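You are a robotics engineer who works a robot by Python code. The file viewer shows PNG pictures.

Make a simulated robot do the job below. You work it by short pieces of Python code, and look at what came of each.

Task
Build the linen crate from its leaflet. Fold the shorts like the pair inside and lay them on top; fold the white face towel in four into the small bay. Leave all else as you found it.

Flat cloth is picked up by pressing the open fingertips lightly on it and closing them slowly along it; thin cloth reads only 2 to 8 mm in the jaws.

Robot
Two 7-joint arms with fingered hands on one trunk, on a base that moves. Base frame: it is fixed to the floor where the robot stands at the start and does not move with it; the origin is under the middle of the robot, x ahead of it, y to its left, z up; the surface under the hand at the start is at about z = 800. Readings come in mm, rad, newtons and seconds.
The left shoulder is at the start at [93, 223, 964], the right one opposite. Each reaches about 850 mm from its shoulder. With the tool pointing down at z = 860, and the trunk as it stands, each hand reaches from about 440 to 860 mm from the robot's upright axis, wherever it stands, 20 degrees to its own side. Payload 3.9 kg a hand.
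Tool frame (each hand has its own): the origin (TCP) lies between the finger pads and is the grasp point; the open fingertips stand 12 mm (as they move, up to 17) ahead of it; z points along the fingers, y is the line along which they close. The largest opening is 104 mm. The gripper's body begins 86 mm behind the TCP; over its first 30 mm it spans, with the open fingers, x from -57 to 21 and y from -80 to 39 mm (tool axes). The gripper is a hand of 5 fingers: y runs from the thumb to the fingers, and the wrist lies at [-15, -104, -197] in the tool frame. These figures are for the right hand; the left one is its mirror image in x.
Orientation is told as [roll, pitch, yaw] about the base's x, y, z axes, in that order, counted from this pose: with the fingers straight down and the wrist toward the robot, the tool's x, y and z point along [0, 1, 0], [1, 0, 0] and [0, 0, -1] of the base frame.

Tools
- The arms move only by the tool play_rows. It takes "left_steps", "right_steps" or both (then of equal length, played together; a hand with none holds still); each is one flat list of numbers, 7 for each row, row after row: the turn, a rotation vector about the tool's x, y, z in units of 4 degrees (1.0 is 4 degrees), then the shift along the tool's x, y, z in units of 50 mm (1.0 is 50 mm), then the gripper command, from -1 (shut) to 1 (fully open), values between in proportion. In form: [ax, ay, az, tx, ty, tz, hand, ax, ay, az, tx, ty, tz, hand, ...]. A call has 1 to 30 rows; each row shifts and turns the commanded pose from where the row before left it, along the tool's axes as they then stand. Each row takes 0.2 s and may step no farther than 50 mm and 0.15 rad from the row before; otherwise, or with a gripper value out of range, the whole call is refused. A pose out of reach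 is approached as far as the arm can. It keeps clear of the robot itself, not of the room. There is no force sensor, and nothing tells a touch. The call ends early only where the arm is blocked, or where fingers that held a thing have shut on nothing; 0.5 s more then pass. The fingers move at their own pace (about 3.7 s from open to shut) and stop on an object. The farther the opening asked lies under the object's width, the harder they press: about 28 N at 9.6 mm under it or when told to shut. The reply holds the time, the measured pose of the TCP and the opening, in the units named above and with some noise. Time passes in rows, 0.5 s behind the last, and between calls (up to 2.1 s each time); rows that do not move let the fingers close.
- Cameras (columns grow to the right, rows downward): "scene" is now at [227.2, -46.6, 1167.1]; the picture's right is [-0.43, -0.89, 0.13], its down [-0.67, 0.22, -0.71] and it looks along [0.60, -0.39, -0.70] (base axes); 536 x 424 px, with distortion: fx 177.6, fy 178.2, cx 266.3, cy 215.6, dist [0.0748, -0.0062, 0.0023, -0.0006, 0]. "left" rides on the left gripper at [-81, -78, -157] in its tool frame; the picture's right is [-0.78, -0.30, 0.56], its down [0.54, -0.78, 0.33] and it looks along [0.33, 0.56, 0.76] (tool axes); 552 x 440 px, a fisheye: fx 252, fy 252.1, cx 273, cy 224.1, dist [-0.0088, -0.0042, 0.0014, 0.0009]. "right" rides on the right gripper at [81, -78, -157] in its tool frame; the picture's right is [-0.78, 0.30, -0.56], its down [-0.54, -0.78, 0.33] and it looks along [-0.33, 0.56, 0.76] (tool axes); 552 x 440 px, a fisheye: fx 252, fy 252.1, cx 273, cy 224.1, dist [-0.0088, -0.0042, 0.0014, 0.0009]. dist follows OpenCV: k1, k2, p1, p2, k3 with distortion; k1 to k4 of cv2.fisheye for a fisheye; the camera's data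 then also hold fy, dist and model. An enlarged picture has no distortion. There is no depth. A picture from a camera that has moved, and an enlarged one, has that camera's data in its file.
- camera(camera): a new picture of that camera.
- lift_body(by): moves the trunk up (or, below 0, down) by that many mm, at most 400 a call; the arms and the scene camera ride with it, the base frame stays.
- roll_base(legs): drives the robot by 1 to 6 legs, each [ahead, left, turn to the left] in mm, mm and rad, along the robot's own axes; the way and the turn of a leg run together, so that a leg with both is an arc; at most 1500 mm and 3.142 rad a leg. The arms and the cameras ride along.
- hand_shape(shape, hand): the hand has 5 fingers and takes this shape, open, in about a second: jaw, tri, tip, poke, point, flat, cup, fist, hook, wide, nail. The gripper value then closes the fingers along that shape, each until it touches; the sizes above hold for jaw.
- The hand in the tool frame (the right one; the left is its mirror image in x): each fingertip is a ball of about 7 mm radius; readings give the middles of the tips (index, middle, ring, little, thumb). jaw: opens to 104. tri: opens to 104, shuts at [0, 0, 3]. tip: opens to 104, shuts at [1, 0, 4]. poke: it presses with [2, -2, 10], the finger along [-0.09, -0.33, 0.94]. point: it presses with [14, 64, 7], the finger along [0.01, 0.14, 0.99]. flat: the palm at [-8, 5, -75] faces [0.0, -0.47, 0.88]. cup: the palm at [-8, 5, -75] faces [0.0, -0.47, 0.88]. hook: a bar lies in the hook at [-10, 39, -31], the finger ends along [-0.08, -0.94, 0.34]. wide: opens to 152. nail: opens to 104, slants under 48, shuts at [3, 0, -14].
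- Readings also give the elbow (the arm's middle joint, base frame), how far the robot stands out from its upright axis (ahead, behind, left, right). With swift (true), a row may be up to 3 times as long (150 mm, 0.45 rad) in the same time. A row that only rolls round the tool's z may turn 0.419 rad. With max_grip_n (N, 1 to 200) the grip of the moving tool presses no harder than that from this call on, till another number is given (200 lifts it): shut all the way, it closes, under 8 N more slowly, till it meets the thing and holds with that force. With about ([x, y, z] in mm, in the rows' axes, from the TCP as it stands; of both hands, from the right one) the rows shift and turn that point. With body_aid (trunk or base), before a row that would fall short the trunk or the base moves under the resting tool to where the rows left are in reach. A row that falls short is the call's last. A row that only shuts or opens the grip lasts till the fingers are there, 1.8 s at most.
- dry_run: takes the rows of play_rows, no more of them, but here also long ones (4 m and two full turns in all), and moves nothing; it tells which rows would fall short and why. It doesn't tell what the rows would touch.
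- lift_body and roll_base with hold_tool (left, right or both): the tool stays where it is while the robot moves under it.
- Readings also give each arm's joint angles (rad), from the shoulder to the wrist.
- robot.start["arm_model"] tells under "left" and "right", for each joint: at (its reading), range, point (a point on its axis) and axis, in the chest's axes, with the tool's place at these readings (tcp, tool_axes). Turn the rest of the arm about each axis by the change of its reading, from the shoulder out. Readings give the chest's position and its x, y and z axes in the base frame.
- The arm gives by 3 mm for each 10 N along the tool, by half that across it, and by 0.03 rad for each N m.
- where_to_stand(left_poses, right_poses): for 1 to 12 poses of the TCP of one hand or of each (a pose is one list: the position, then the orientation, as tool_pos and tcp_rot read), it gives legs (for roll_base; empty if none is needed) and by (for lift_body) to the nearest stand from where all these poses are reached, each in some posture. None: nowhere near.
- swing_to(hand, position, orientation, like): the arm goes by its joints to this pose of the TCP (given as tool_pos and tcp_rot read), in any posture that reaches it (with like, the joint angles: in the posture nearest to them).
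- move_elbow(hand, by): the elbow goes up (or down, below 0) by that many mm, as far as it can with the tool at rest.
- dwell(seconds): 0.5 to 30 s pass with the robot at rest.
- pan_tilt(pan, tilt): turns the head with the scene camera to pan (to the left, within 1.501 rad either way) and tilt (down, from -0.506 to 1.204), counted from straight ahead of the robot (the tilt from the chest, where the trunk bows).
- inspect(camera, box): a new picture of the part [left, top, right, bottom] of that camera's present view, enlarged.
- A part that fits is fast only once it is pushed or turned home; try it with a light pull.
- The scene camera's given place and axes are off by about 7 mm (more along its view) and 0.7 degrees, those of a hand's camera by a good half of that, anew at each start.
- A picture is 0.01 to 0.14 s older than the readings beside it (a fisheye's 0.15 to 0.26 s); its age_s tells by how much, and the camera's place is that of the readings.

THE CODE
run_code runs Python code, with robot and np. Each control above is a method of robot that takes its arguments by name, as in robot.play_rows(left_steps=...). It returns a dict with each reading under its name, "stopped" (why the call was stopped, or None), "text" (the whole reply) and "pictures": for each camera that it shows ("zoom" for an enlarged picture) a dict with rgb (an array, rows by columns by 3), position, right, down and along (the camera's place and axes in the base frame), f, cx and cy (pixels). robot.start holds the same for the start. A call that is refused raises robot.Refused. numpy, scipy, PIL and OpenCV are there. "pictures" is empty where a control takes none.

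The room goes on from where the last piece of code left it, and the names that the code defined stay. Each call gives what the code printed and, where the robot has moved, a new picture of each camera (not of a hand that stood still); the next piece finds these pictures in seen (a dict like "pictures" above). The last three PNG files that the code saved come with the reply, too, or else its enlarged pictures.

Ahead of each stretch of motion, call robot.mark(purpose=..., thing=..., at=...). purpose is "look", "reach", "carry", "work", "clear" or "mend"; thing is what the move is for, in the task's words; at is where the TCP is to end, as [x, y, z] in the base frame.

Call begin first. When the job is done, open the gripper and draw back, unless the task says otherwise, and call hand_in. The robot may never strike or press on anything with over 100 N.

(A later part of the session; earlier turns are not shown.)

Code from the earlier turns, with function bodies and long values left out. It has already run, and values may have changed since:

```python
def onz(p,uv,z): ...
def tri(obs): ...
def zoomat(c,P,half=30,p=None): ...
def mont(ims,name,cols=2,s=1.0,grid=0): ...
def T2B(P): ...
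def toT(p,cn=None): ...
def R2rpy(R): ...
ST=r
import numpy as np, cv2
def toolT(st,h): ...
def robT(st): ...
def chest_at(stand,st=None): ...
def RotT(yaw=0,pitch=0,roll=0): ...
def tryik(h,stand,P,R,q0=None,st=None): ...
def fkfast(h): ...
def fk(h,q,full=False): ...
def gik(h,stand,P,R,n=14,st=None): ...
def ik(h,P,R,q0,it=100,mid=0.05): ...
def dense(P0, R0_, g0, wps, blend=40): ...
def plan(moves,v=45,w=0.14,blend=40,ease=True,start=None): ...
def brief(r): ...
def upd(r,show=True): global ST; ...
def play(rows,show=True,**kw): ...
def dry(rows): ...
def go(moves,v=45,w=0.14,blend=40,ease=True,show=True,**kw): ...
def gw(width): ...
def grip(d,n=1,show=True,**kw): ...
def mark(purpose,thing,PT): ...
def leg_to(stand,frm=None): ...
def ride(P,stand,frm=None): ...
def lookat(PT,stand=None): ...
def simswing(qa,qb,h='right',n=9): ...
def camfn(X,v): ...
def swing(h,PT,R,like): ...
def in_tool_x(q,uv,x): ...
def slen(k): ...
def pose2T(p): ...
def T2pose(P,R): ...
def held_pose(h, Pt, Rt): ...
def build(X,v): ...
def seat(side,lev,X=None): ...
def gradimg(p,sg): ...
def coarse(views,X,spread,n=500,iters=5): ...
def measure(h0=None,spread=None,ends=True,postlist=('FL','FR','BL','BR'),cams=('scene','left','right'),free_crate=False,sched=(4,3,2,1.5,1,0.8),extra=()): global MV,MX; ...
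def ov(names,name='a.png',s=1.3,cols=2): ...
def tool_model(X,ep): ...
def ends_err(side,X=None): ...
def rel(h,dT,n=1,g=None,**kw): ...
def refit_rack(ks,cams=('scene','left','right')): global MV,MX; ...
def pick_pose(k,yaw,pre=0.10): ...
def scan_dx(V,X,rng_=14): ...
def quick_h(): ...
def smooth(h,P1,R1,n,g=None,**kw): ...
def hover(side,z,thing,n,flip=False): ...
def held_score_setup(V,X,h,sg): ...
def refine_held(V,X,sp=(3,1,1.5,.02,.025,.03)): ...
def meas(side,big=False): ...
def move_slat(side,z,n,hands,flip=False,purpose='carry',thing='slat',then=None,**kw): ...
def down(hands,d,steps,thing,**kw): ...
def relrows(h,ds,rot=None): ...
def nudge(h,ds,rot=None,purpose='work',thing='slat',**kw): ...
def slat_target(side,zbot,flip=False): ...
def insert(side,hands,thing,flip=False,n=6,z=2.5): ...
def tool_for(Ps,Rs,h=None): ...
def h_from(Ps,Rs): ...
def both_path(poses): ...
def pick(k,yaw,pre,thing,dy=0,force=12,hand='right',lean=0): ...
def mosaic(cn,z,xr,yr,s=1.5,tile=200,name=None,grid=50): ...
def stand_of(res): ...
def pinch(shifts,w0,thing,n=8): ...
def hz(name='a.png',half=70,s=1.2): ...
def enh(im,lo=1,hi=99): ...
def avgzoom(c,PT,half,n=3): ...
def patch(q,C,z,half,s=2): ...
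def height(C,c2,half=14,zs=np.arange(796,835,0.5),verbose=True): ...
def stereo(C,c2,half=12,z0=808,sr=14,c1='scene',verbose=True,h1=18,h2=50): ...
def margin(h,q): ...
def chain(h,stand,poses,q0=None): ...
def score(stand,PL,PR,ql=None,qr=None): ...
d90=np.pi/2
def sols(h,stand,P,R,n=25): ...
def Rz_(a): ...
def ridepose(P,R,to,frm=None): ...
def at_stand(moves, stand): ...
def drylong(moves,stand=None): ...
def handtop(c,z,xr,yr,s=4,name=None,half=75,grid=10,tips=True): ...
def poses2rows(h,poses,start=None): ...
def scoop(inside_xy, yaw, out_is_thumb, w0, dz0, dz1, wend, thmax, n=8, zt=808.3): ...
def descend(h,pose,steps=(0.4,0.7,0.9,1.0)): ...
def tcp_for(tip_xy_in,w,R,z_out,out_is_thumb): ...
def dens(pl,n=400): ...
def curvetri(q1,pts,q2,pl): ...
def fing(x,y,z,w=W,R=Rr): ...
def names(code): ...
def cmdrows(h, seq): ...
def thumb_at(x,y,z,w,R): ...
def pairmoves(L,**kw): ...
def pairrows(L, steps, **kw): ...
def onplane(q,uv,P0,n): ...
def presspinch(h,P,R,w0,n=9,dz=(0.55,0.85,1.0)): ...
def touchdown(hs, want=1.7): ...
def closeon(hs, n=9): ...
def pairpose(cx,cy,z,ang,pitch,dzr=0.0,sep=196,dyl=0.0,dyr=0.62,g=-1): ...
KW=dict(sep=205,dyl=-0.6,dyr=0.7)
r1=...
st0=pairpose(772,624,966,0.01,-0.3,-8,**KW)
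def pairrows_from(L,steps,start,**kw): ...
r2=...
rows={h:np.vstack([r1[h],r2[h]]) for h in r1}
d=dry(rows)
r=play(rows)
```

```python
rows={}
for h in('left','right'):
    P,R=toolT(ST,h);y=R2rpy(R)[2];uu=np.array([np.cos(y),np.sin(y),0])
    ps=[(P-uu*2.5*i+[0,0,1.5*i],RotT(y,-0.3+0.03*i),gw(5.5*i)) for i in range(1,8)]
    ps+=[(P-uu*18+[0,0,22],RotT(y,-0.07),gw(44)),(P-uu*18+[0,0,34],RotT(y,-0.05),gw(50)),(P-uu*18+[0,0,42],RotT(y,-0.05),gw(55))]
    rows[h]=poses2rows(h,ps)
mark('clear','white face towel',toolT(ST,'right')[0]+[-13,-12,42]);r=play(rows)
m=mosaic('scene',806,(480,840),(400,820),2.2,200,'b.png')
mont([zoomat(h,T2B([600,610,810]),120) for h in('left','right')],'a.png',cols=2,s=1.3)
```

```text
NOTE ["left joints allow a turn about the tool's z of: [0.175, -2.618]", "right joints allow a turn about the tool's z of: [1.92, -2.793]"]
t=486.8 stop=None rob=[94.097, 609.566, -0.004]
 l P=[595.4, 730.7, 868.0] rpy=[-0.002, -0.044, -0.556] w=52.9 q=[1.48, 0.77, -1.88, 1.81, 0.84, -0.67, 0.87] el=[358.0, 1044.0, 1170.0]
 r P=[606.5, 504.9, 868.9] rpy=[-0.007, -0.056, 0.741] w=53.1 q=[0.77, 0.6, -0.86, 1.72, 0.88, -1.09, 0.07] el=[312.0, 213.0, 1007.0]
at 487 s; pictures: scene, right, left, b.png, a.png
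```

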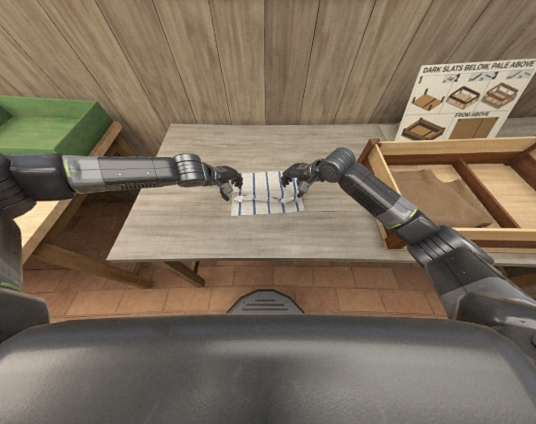

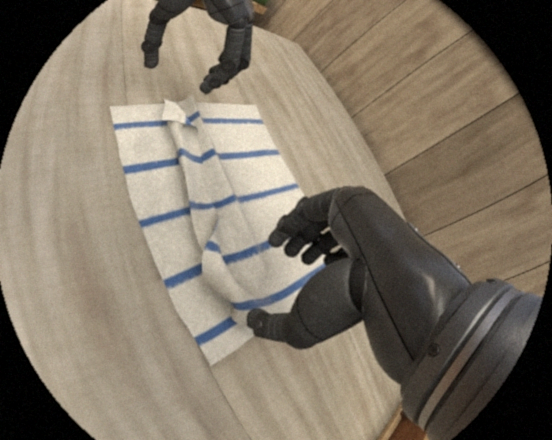

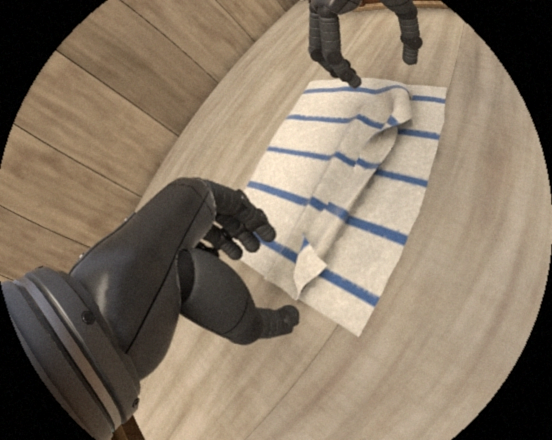

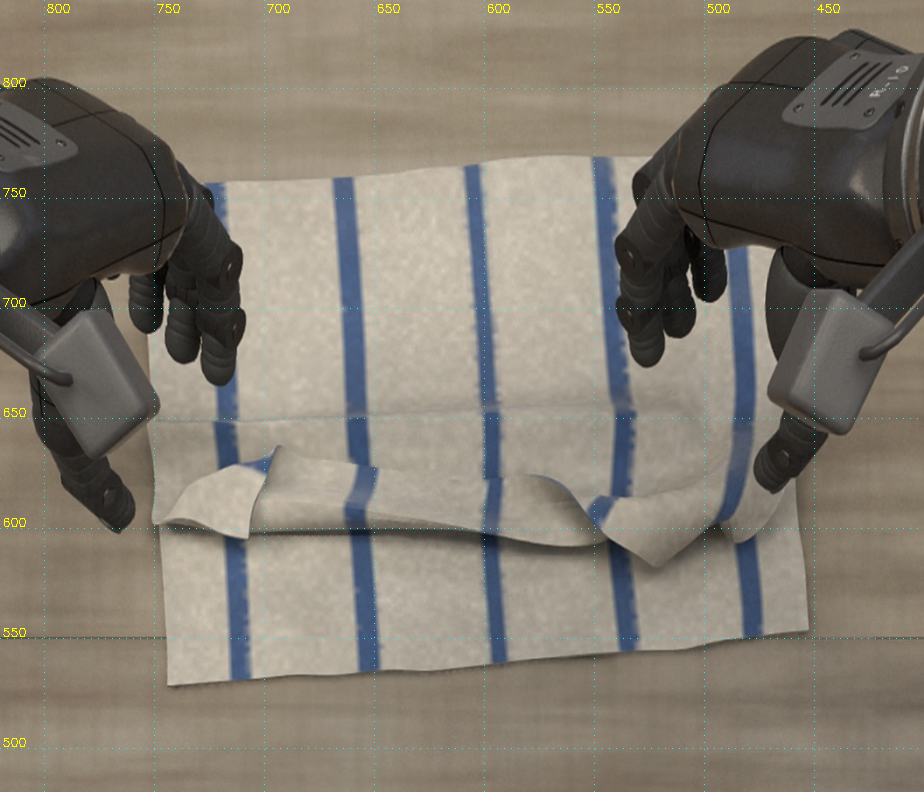

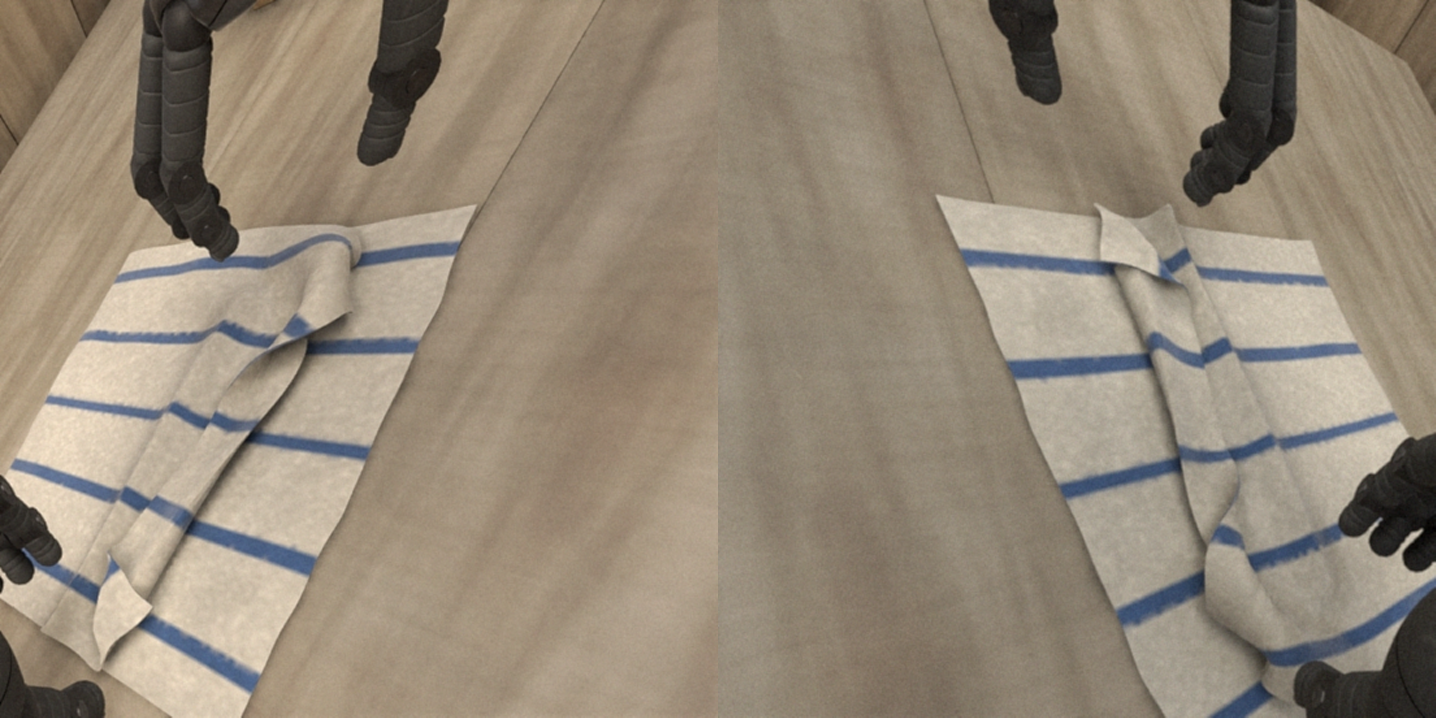

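```python
mont([zoomat('right',T2B([595,500,812]),45),zoomat('left',T2B([595,500,812]),30),zoomat('scene',T2B([595,500,812]),12),zoomat('left',T2B([605,720,812]),45),zoomat('right',T2B([605,720,812]),30),zoomat('scene',T2B([605,720,812]),12)],'a.png',cols=3,s=1)
```

```text
at 487 s; pictures: a.png
```

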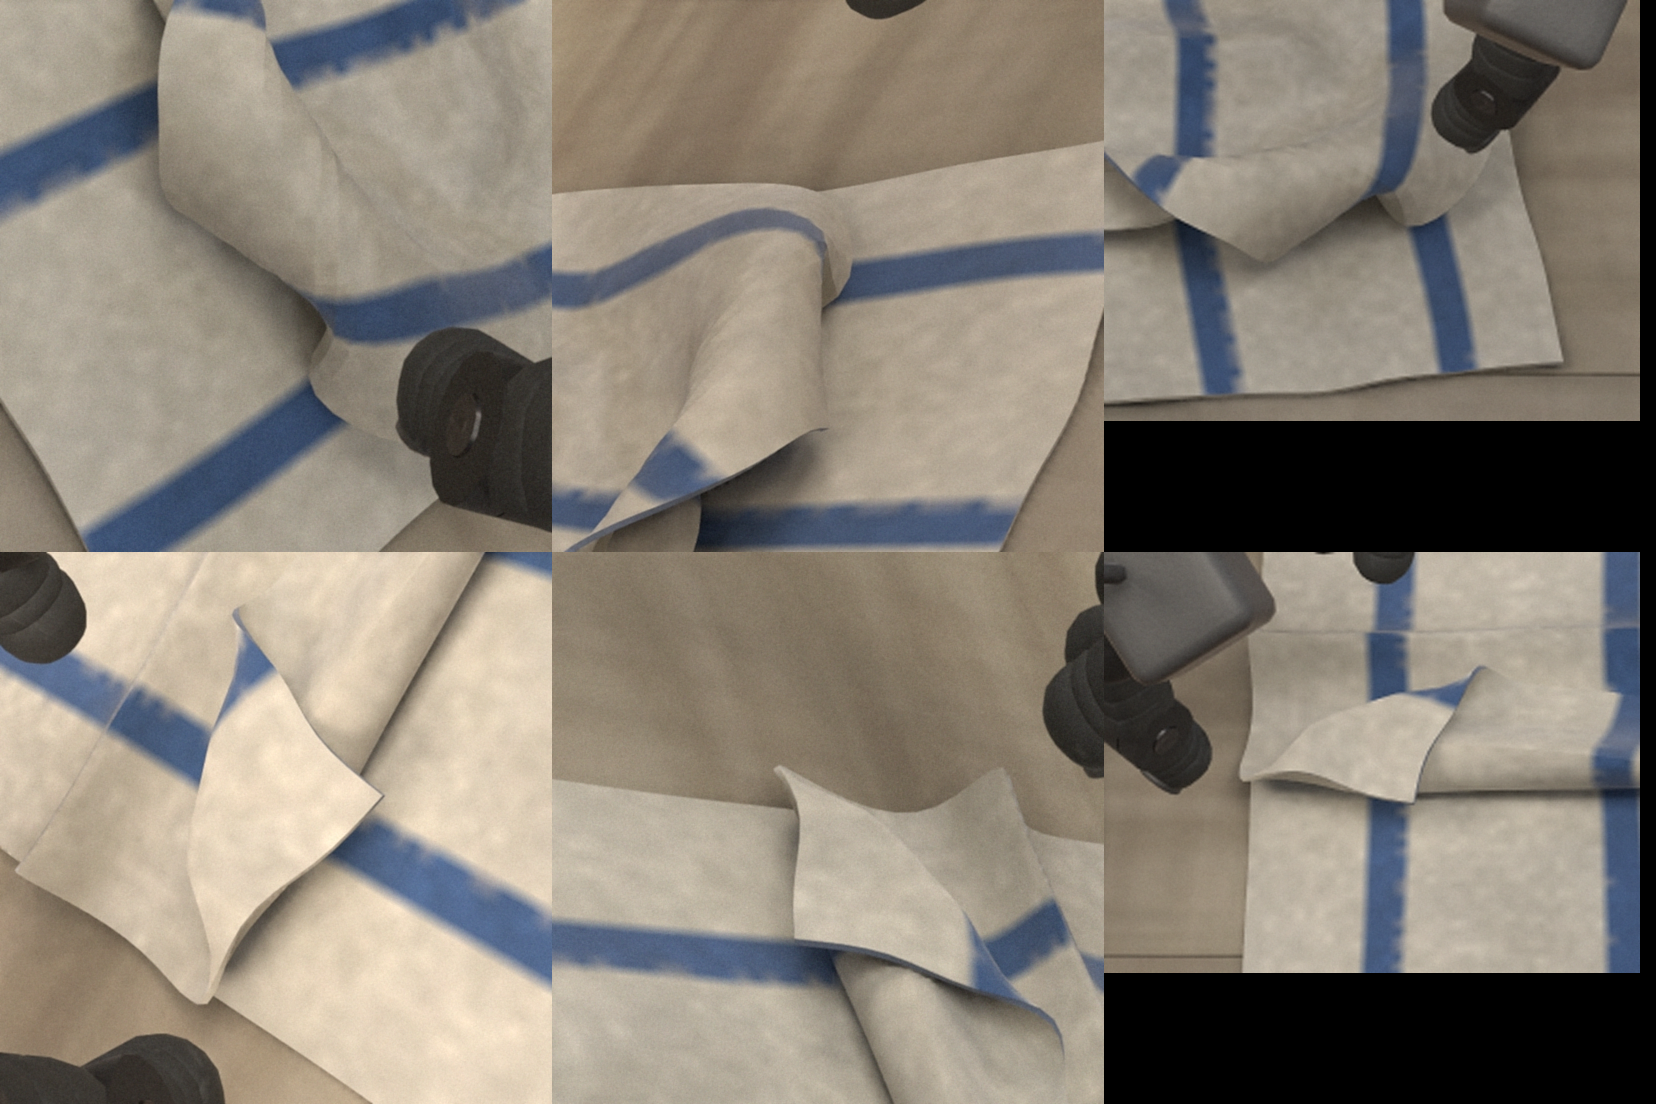

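```python
RLb,RRb=RotT(-d90+0.05,-0.015),RotT(d90+0.05,-0.025);gl,gr=gw(62),gw(34)
mv={'left':[([640,700,862],RotT(-1.3,-0.02),gl),([648,686,835],RLb,gl),([644,686,817.5],RLb,gl)],'right':[([645,540,862],RotT(1.4,-0.03),gr),([650,556,835],RRb,gr),([646,556,817.5],RRb,gr)]}
r1,_=plan(mv,v=18,w=0.14,blend=12)
r2,_=plan({'left':[([540,681,817.5],RLb,gl),([528,680,845],RLb,gl)],'right':[([544,550,817.5],RRb,gr),([532,549,845],RRb,gr)]},v=14,blend=8,start={'left':(np.array([644,686,817.5]),RLb),'right':(np.array([646,556,817.5]),RRb)})
r2['left'][:,6]=gl;r2['right'][:,6]=gr
rows={h:np.vstack([r1[h],r2[h]]) for h in r1};d=dry(rows)
if 'every row is in reach' in d['text']:
    mark('work','white face towel',[532,549,845]);r=play(rows)
    m=mosaic('scene',806,(480,840),(400,820),2.2,200,'b.png')
    mont([zoomat(h,T2B([570,610,810]),140) for h in('left','right')],'a.png',cols=2,s=1.3)
```

```text
DRY 23 every row is in reach
left fingertips at the last pose, as now bent (base frame): [[716.0, 424.0, 841.0], [732.0, 419.0, 841.0], [748.0, 413.0, 845.0], [761.0, 407.0, 857.0], [742.0, 489.0, 841.0]]
right fingertips at the last pose, as now bent (base frame): [[694.0, 365.0, 841.0], [710.0, 360.0, 841.0], [726.0, 356.0, 845.0], [740.0, 352.0, 857.0], [679.0, 298.0, 841.0]]
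NOTE ["left joints allow a turn about the tool's z of: [2.618, -0.175]", "right joints allow a turn about the tool's z of: [2.269, -2.443]"]
t=491.9 stop=None rob=[94.097, 609.566, -0.004]
 l P=[529.0, 680.4, 844.6] rpy=[0.004, -0.014, -1.519] w=60.7 q=[1.44, 0.67, -1.87, 1.65, 1.89, -0.65, -0.8] el=[377.0, 1018.0, 1157.0]
 r P=[532.2, 549.3, 844.4] rpy=[-0.0, -0.028, 1.622] w=35.7 q=[0.83, 0.52, -0.96, 1.58, 1.42, -1.25, -0.87] el=[331.0, 234.0, 1011.0]
at 492 s; pictures: scene, right, left, b.png, a.png
```

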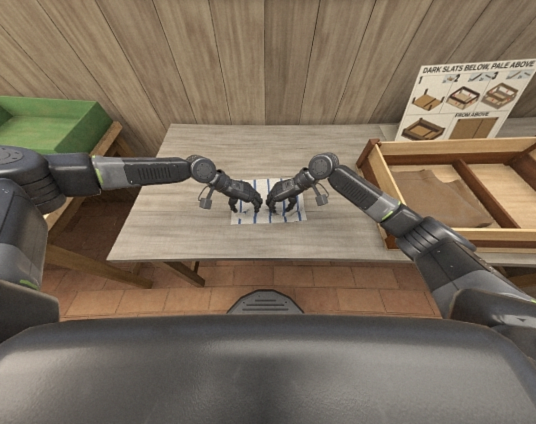

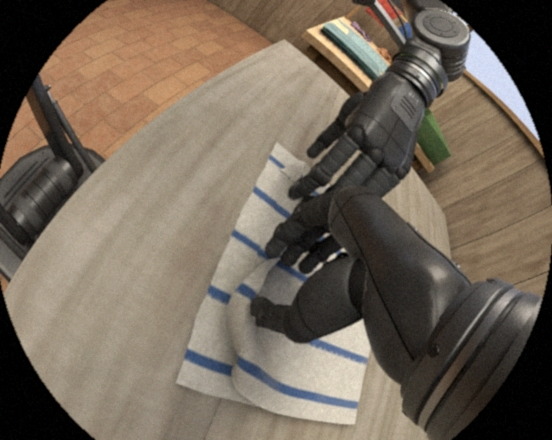

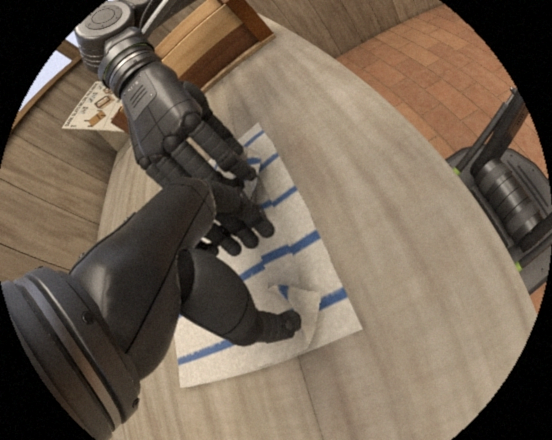

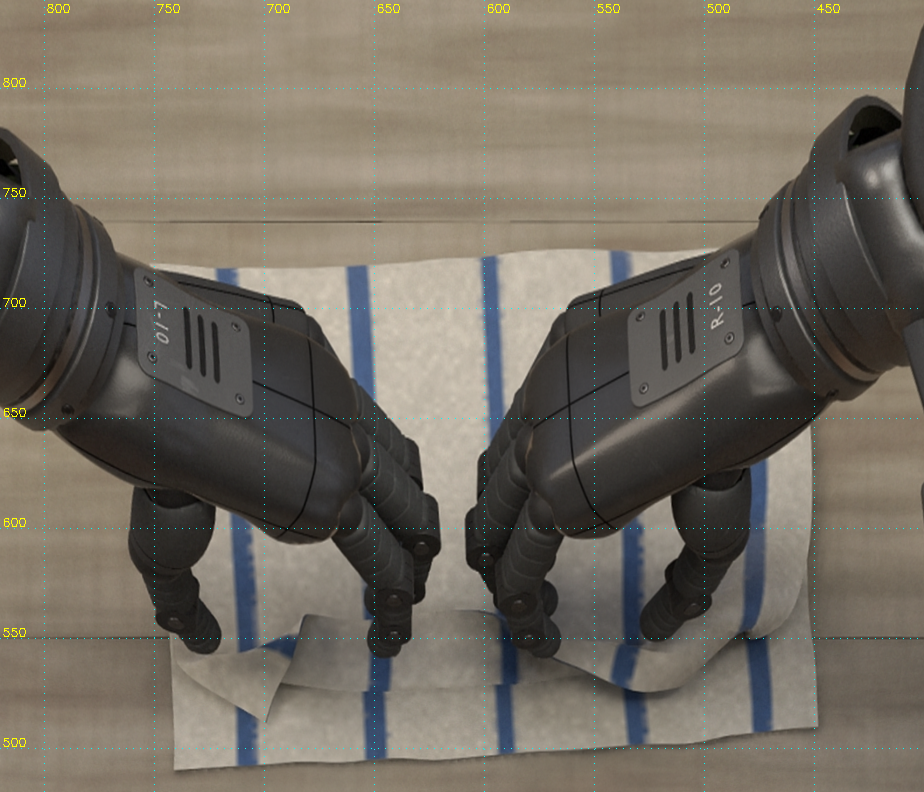

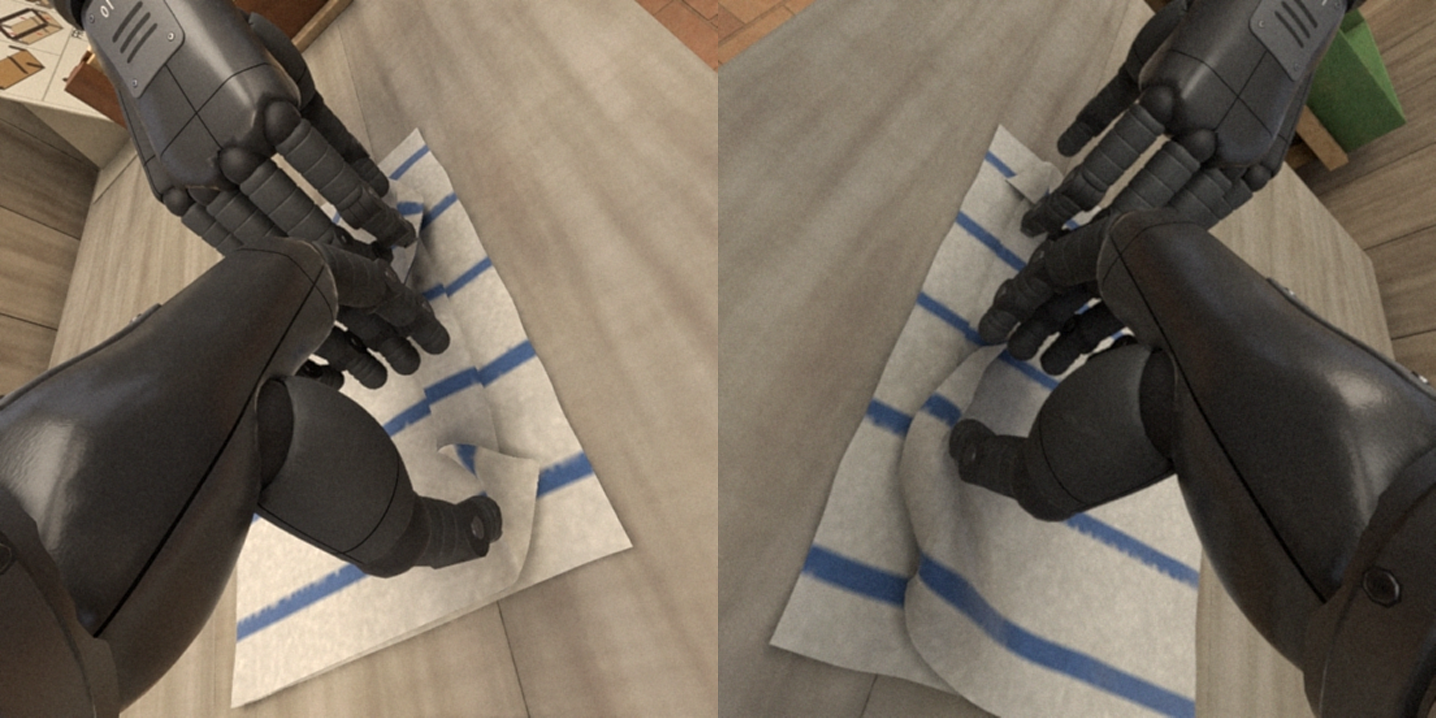

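```python
RRp=RotT(d90+0.05,-0.017);RLb=RotT(-d90+0.05,-0.011);gr=gw(50)
pr=[([550,549,846],RRp,gr),([580,549,848],RRp,gr),([615,551,848],RRp,gr),([650,558,846],RRp,gr),([675,572,841],RRp,gr),([685,586,832],RRp,gr),([686,592,822],RRp,gr),([686,592,815],RRp,gr),([686,592,812.3],RRp,gr),([686,592,812.3],RRp,gr),([686,592,812.3],RRp,gr)]
pl=[([531,682,845],RLb,gw(66)),([535,684,845],RLb,gw(72)),([542,685,845],RLb,gw(78)),([550,685,845],RLb,gw(84)),([560,680,844],RLb,gw(90)),([569,672,842],RLb,gw(96)),([576,663,838],RLb,1),([580,656,832],RLb,1),([581,653,825],RLb,1),([580,652,818],RLb,1),([577,652,815],RLb,1)]
for i in range(1,9): pl.append(([577-12*i,652-0.4*i,815],RLb,1));pr.append(pr[-1])
pl+=[([473,649,822],RLb,1),([468,649,838],RLb,1)];pr+=[pr[-1]]*2
rows={'left':poses2rows('left',pl),'right':poses2rows('right',pr)};d=dry(rows)
if 'every row is in reach' in d['text']:
    mark('mend','white face towel',[468,649,838]);r=play(rows)
    m=mosaic('scene',806,(440,800),(400,820),2.2,200,'b.png')
    mont([zoomat(h,T2B([530,600,810]),140) for h in('left','right')],'a.png',cols=2,s=1.3)
```

```text
DRY 21 every row is in reach
left fingertips at the last pose, as now bent (base frame): [[646.0, 412.0, 834.0], [662.0, 407.0, 834.0], [679.0, 402.0, 838.0], [691.0, 395.0, 850.0], [676.0, 484.0, 834.0]]
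right fingertips at the last pose, as now bent (base frame): [[850.0, 342.0, 808.0], [866.0, 337.0, 808.0], [882.0, 332.0, 812.0], [896.0, 330.0, 824.0], [841.0, 294.0, 808.0]]
NOTE ["left joints allow a turn about the tool's z of: [2.967, 0.0]", "right joints allow a turn about the tool's z of: [0.698, 0.0]"]
t=498.2 stop=None rob=[94.097, 609.566, -0.004]
 l P=[467.3, 648.7, 837.9] rpy=[0.0, -0.009, -1.519] w=104.0 q=[1.51, 0.63, -2.03, 1.87, 1.63, -0.49, -0.42] el=[386.0, 1009.0, 1174.0]
 r P=[684.6, 592.9, 813.4] rpy=[0.003, -0.018, 1.622] w=50.4 q=[1.26, -0.06, -1.42, 0.21, 2.03, -1.21, -1.57] el=[421.0, 424.0, 1101.0]
at 498 s; pictures: scene, right, left, b.png, a.png
```

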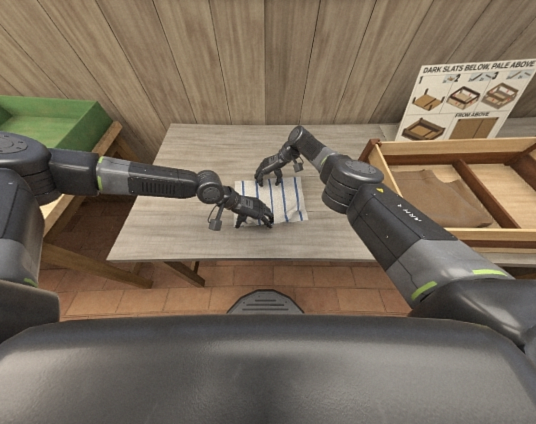

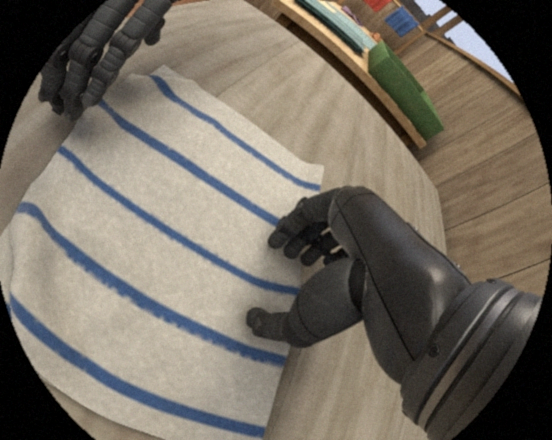

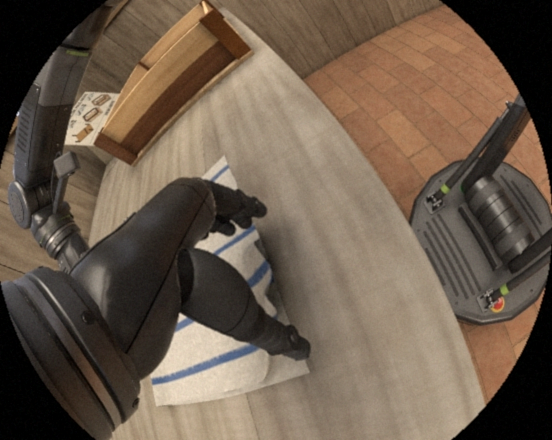

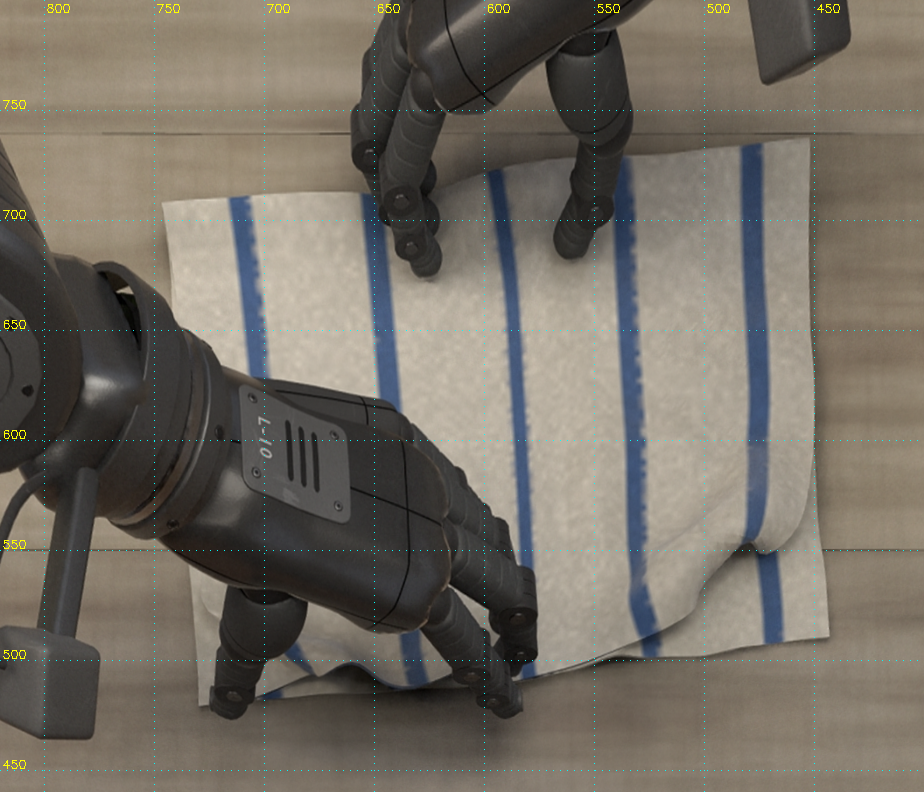

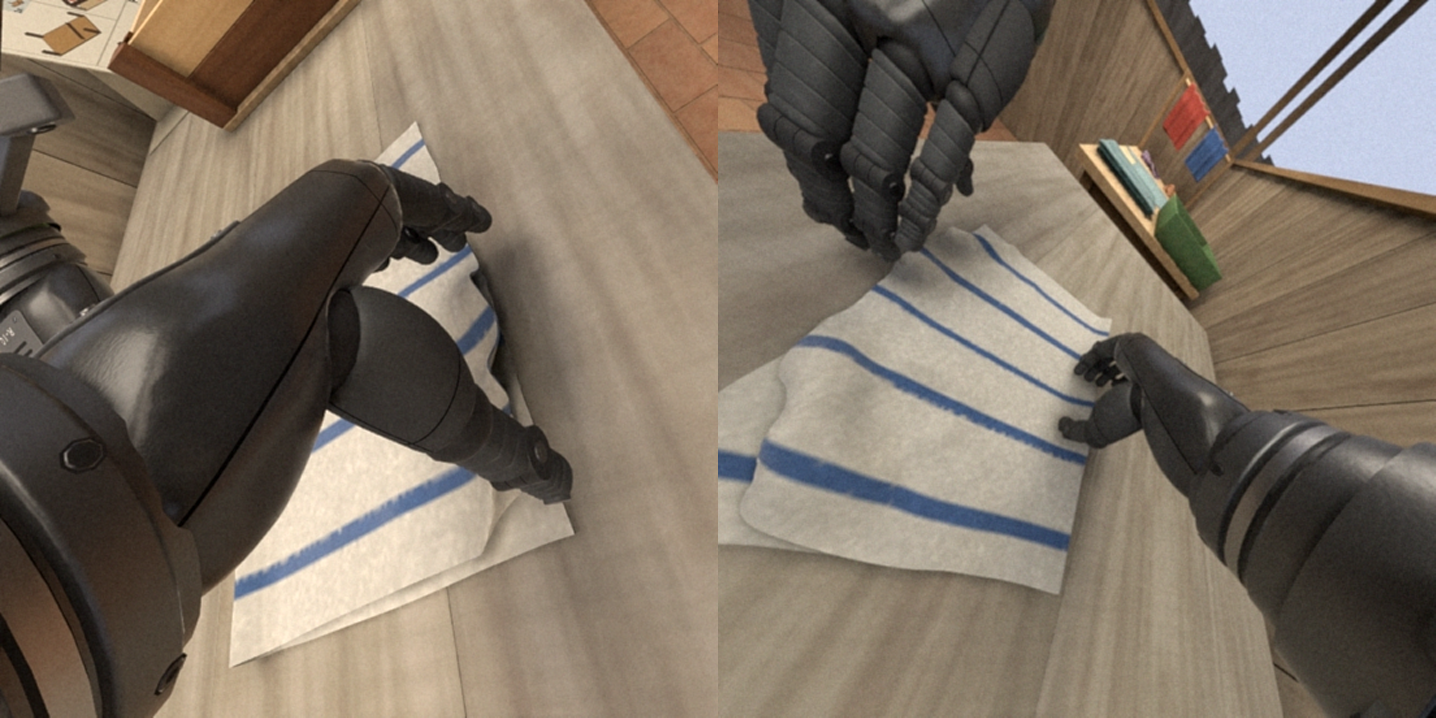

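```python
RLp=RotT(-d90+0.05,-0.02);RRc=RotT(0.25,-0.65)
mv={'right':[([672,570,860],RotT(1.5,-0.05),gw(50)),([560,480,885],RotT(0.8,-0.4),gw(50)),([470,485,865],RRc,gw(50))],'left':[([480,660,865],RLp,gw(80)),([540,665,862],RLp,gw(60)),([585,655,845],RLp,gw(50))]}
rows,_=plan(mv,v=24,w=0.14,blend=30);d=dry(rows)
if 'every row is in reach' in d['text']:
    mark('reach','white face towel',[470,485,865]);r=play(rows)
    mont([zoomat('right',T2B([545,490,810]),50),zoomat('left',T2B([545,490,810]),35),zoomat('scene',T2B([545,490,810]),14),zoomat('left',T2B([500,700,808]),50),zoomat('right',T2B([500,700,808]),35),zoomat('scene',T2B([500,700,808]),14)],'a.png',cols=3,s=1)
```

```text
DRY 15 every row is in reach
left fingertips at the last pose, as now bent (base frame): [[752.0, 357.0, 843.0], [769.0, 352.0, 842.0], [784.0, 346.0, 846.0], [800.0, 345.0, 865.0], [794.0, 468.0, 842.0]]
right fingertips at the last pose, as now bent (base frame): [[638.0, 294.0, 880.0], [636.0, 277.0, 880.0], [632.0, 261.0, 883.0], [626.0, 247.0, 895.0], [585.0, 294.0, 842.0]]
NOTE ["left joints allow a turn about the tool's z of: [2.094, -0.349]", "right joints allow a turn about the tool's z of: [1.047, -1.92]"]
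t=502.4 stop=None rob=[94.097, 609.566, -0.004]
 l P=[585.0, 654.7, 844.9] rpy=[-0.002, -0.017, -1.519] w=50.0 q=[1.4, 0.51, -1.78, 1.37, 2.01, -0.75, -0.94] el=[401.0, 974.0, 1142.0]
 r P=[471.1, 484.3, 863.3] rpy=[-0.007, -0.647, 0.25] w=50.2 q=[-0.11, 0.71, -0.72, 2.29, -0.65, -0.79, 1.13] el=[95.0, 180.0, 947.0]
at 502 s; pictures: scene, right, left, a.png
```

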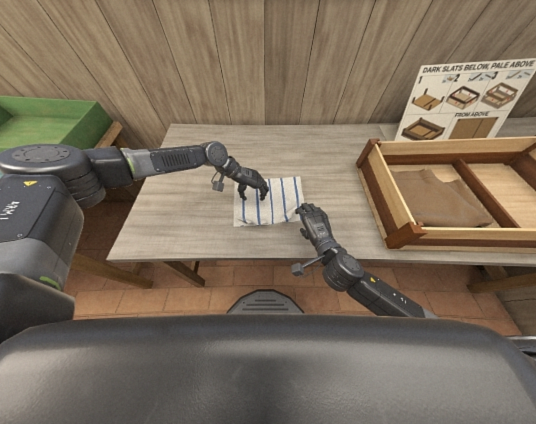

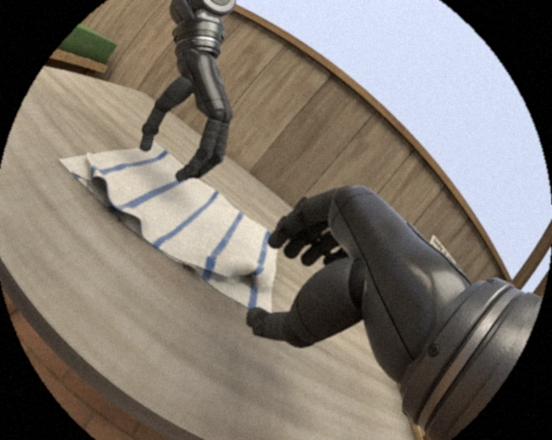

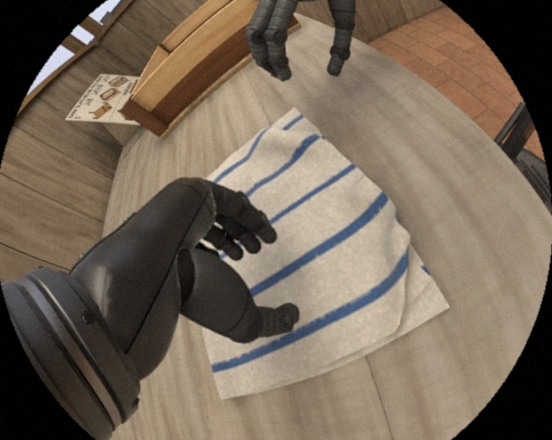

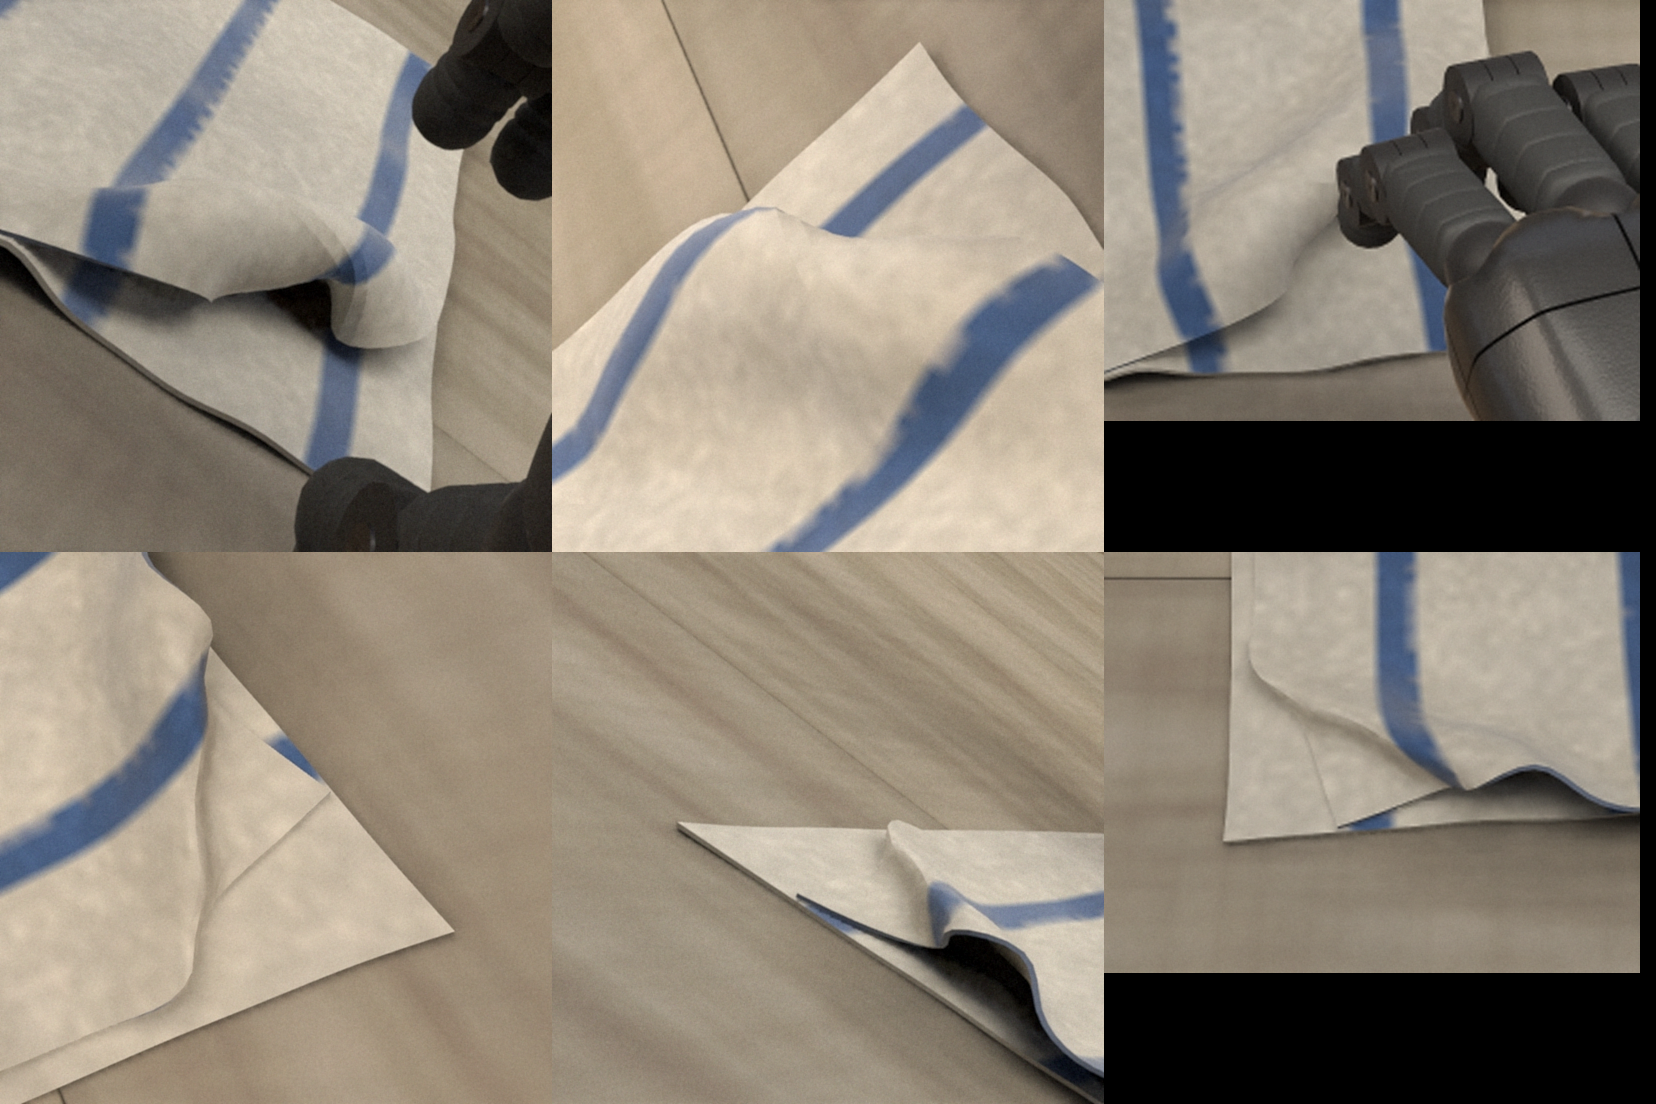

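```python
qr=toT(zoomat('right',T2B([545,490,810]),50),'right');ql=toT(zoomat('left',T2B([545,490,810]),35),'left');qs=toT(zoomat('scene',T2B([545,490,810]),14),'scene')
print('stripe4 end',tri([(qr,(108,264)),(qs,(1208-1104,338))]),'kink',tri([(qr,(212,300)),(qs,(1285-1104,292))]))
print('stripe5 end',tri([(qr,(345,280)),(ql,(765-552,208))]))
_=curvetri(qr,[(150,280),(212,300),(250,291),(290,283),(325,279)],ql,np.array([(1100,280),(1060,255),(950,243),(858,236),(820,229),(778,208)])-[552,0])
print('bottom corner',onz(qr,(430,492),803.5).round(0),onz(ql,(920-552,43),803.5).round(0),'curl foot',onz(qr,(345,345),805).round(0),onz(qr,(400,348),805).round(0))
```

```text
stripe4 end (array([507.35, 524.09, 812.02]), [0.07954200845584926, 0.07954200845571457]) kink (array([520.34, 504.48, 811.05]), [0.8256367658167463, 0.8256367658167797])
stripe5 end (array([543.72, 480.79, 822.7 ]), [2.765807503157056, 2.7658075031570437])
[510. 516. 813.] 0.0
[519. 504. 812.] 0.0
[525. 498. 815.] 0.0
[533. 492. 818.] 0.0
[539. 486. 820.] 0.0
bottom corner [525. 443. 804.] [511. 439. 804.] curl foot [549. 471. 805.] [563. 458. 805.]
at 502 s; pictures: 2218_zoom.png, 2220_zoom.png, 2222_zoom.png
```

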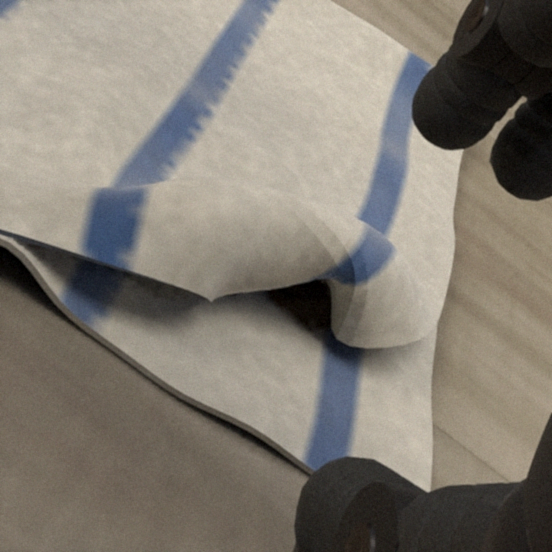

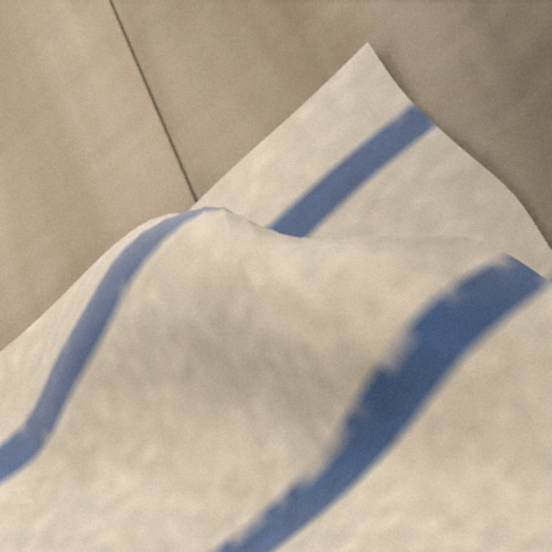

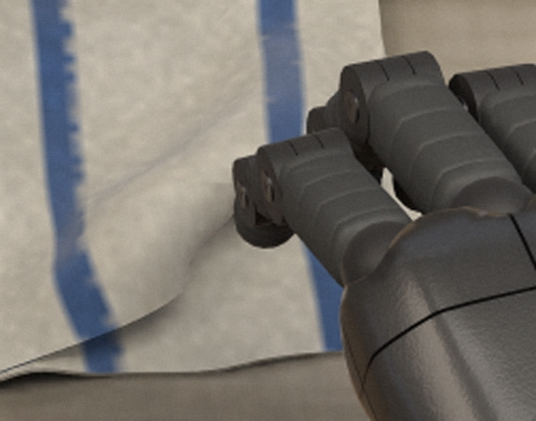

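```python
RRc=RotT(0.45,-0.68);w0=50
T_=lambda x,y,z:thumb_at(x,y,z,w0,RRc)
r1,_=plan({'right':[(T_(500,468,828),RRc,gw(w0)),(T_(516,474,812.5),RRc,gw(w0))],'left':[([598,632,835],RLp,gw(50)),([600,628,812.0],RLp,gw(50))]},v=14,blend=10)
pts=[(526,481,812),(537,489,811.5),(550,494,811.5),(562,497,812),(568,488,812),(565,474,812),(555,462,812),(543,452,812),(530,443,812),(517,434,813),(507,427,820),(502,424,835)]
r2={'right':poses2rows('right',[(T_(*p),RRc,gw(w0)) for p in pts],(T_(516,474,812.5),RRc)),'left':np.array([[0,0,0,0,0,0,gw(50)]]*len(pts))}
rows={h:np.vstack([r1[h],r2[h]]) for h in r1};d=dry(rows)
if 'every row is in reach' in d['text']:
    mark('mend','white face towel',T_(502,424,835));r=play(rows)
    m=mosaic('scene',806,(440,800),(400,820),2.2,200,'b.png')
    mont([zoomat('right',T2B([530,490,810]),75),zoomat('left',T2B([530,490,810]),50)],'a.png',cols=2,s=1.2)
```

```text
DRY 20 every row is in reach
left fingertips at the last pose, as now bent (base frame): [[765.0, 353.0, 809.0], [781.0, 348.0, 809.0], [796.0, 342.0, 812.0], [811.0, 335.0, 825.0], [790.0, 413.0, 808.0]]
right fingertips at the last pose, as now bent (base frame): [[668.0, 235.0, 875.0], [670.0, 218.0, 875.0], [669.0, 201.0, 878.0], [665.0, 186.0, 889.0], [618.0, 224.0, 835.0]]
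NOTE ["left joints allow a turn about the tool's z of: [0.873, -0.349]", "right joints allow a turn about the tool's z of: [1.92, -4.887]"]
t=506.7 stop=None rob=[94.097, 609.566, -0.004]
 l P=[600.6, 627.3, 813.6] rpy=[0.005, -0.019, -1.526] w=49.8 q=[1.32, 0.39, -1.76, 1.2, 2.03, -0.75, -1.02] el=[410.0, 938.0, 1118.0]
 r P=[523.2, 433.8, 857.5] rpy=[0.005, -0.682, 0.446] w=50.2 q=[-0.01, 0.91, -0.6, 2.09, -0.46, -0.35, 1.21] el=[122.0, 132.0, 994.0]
at 507 s; pictures: scene, right, left, b.png, a.png
```

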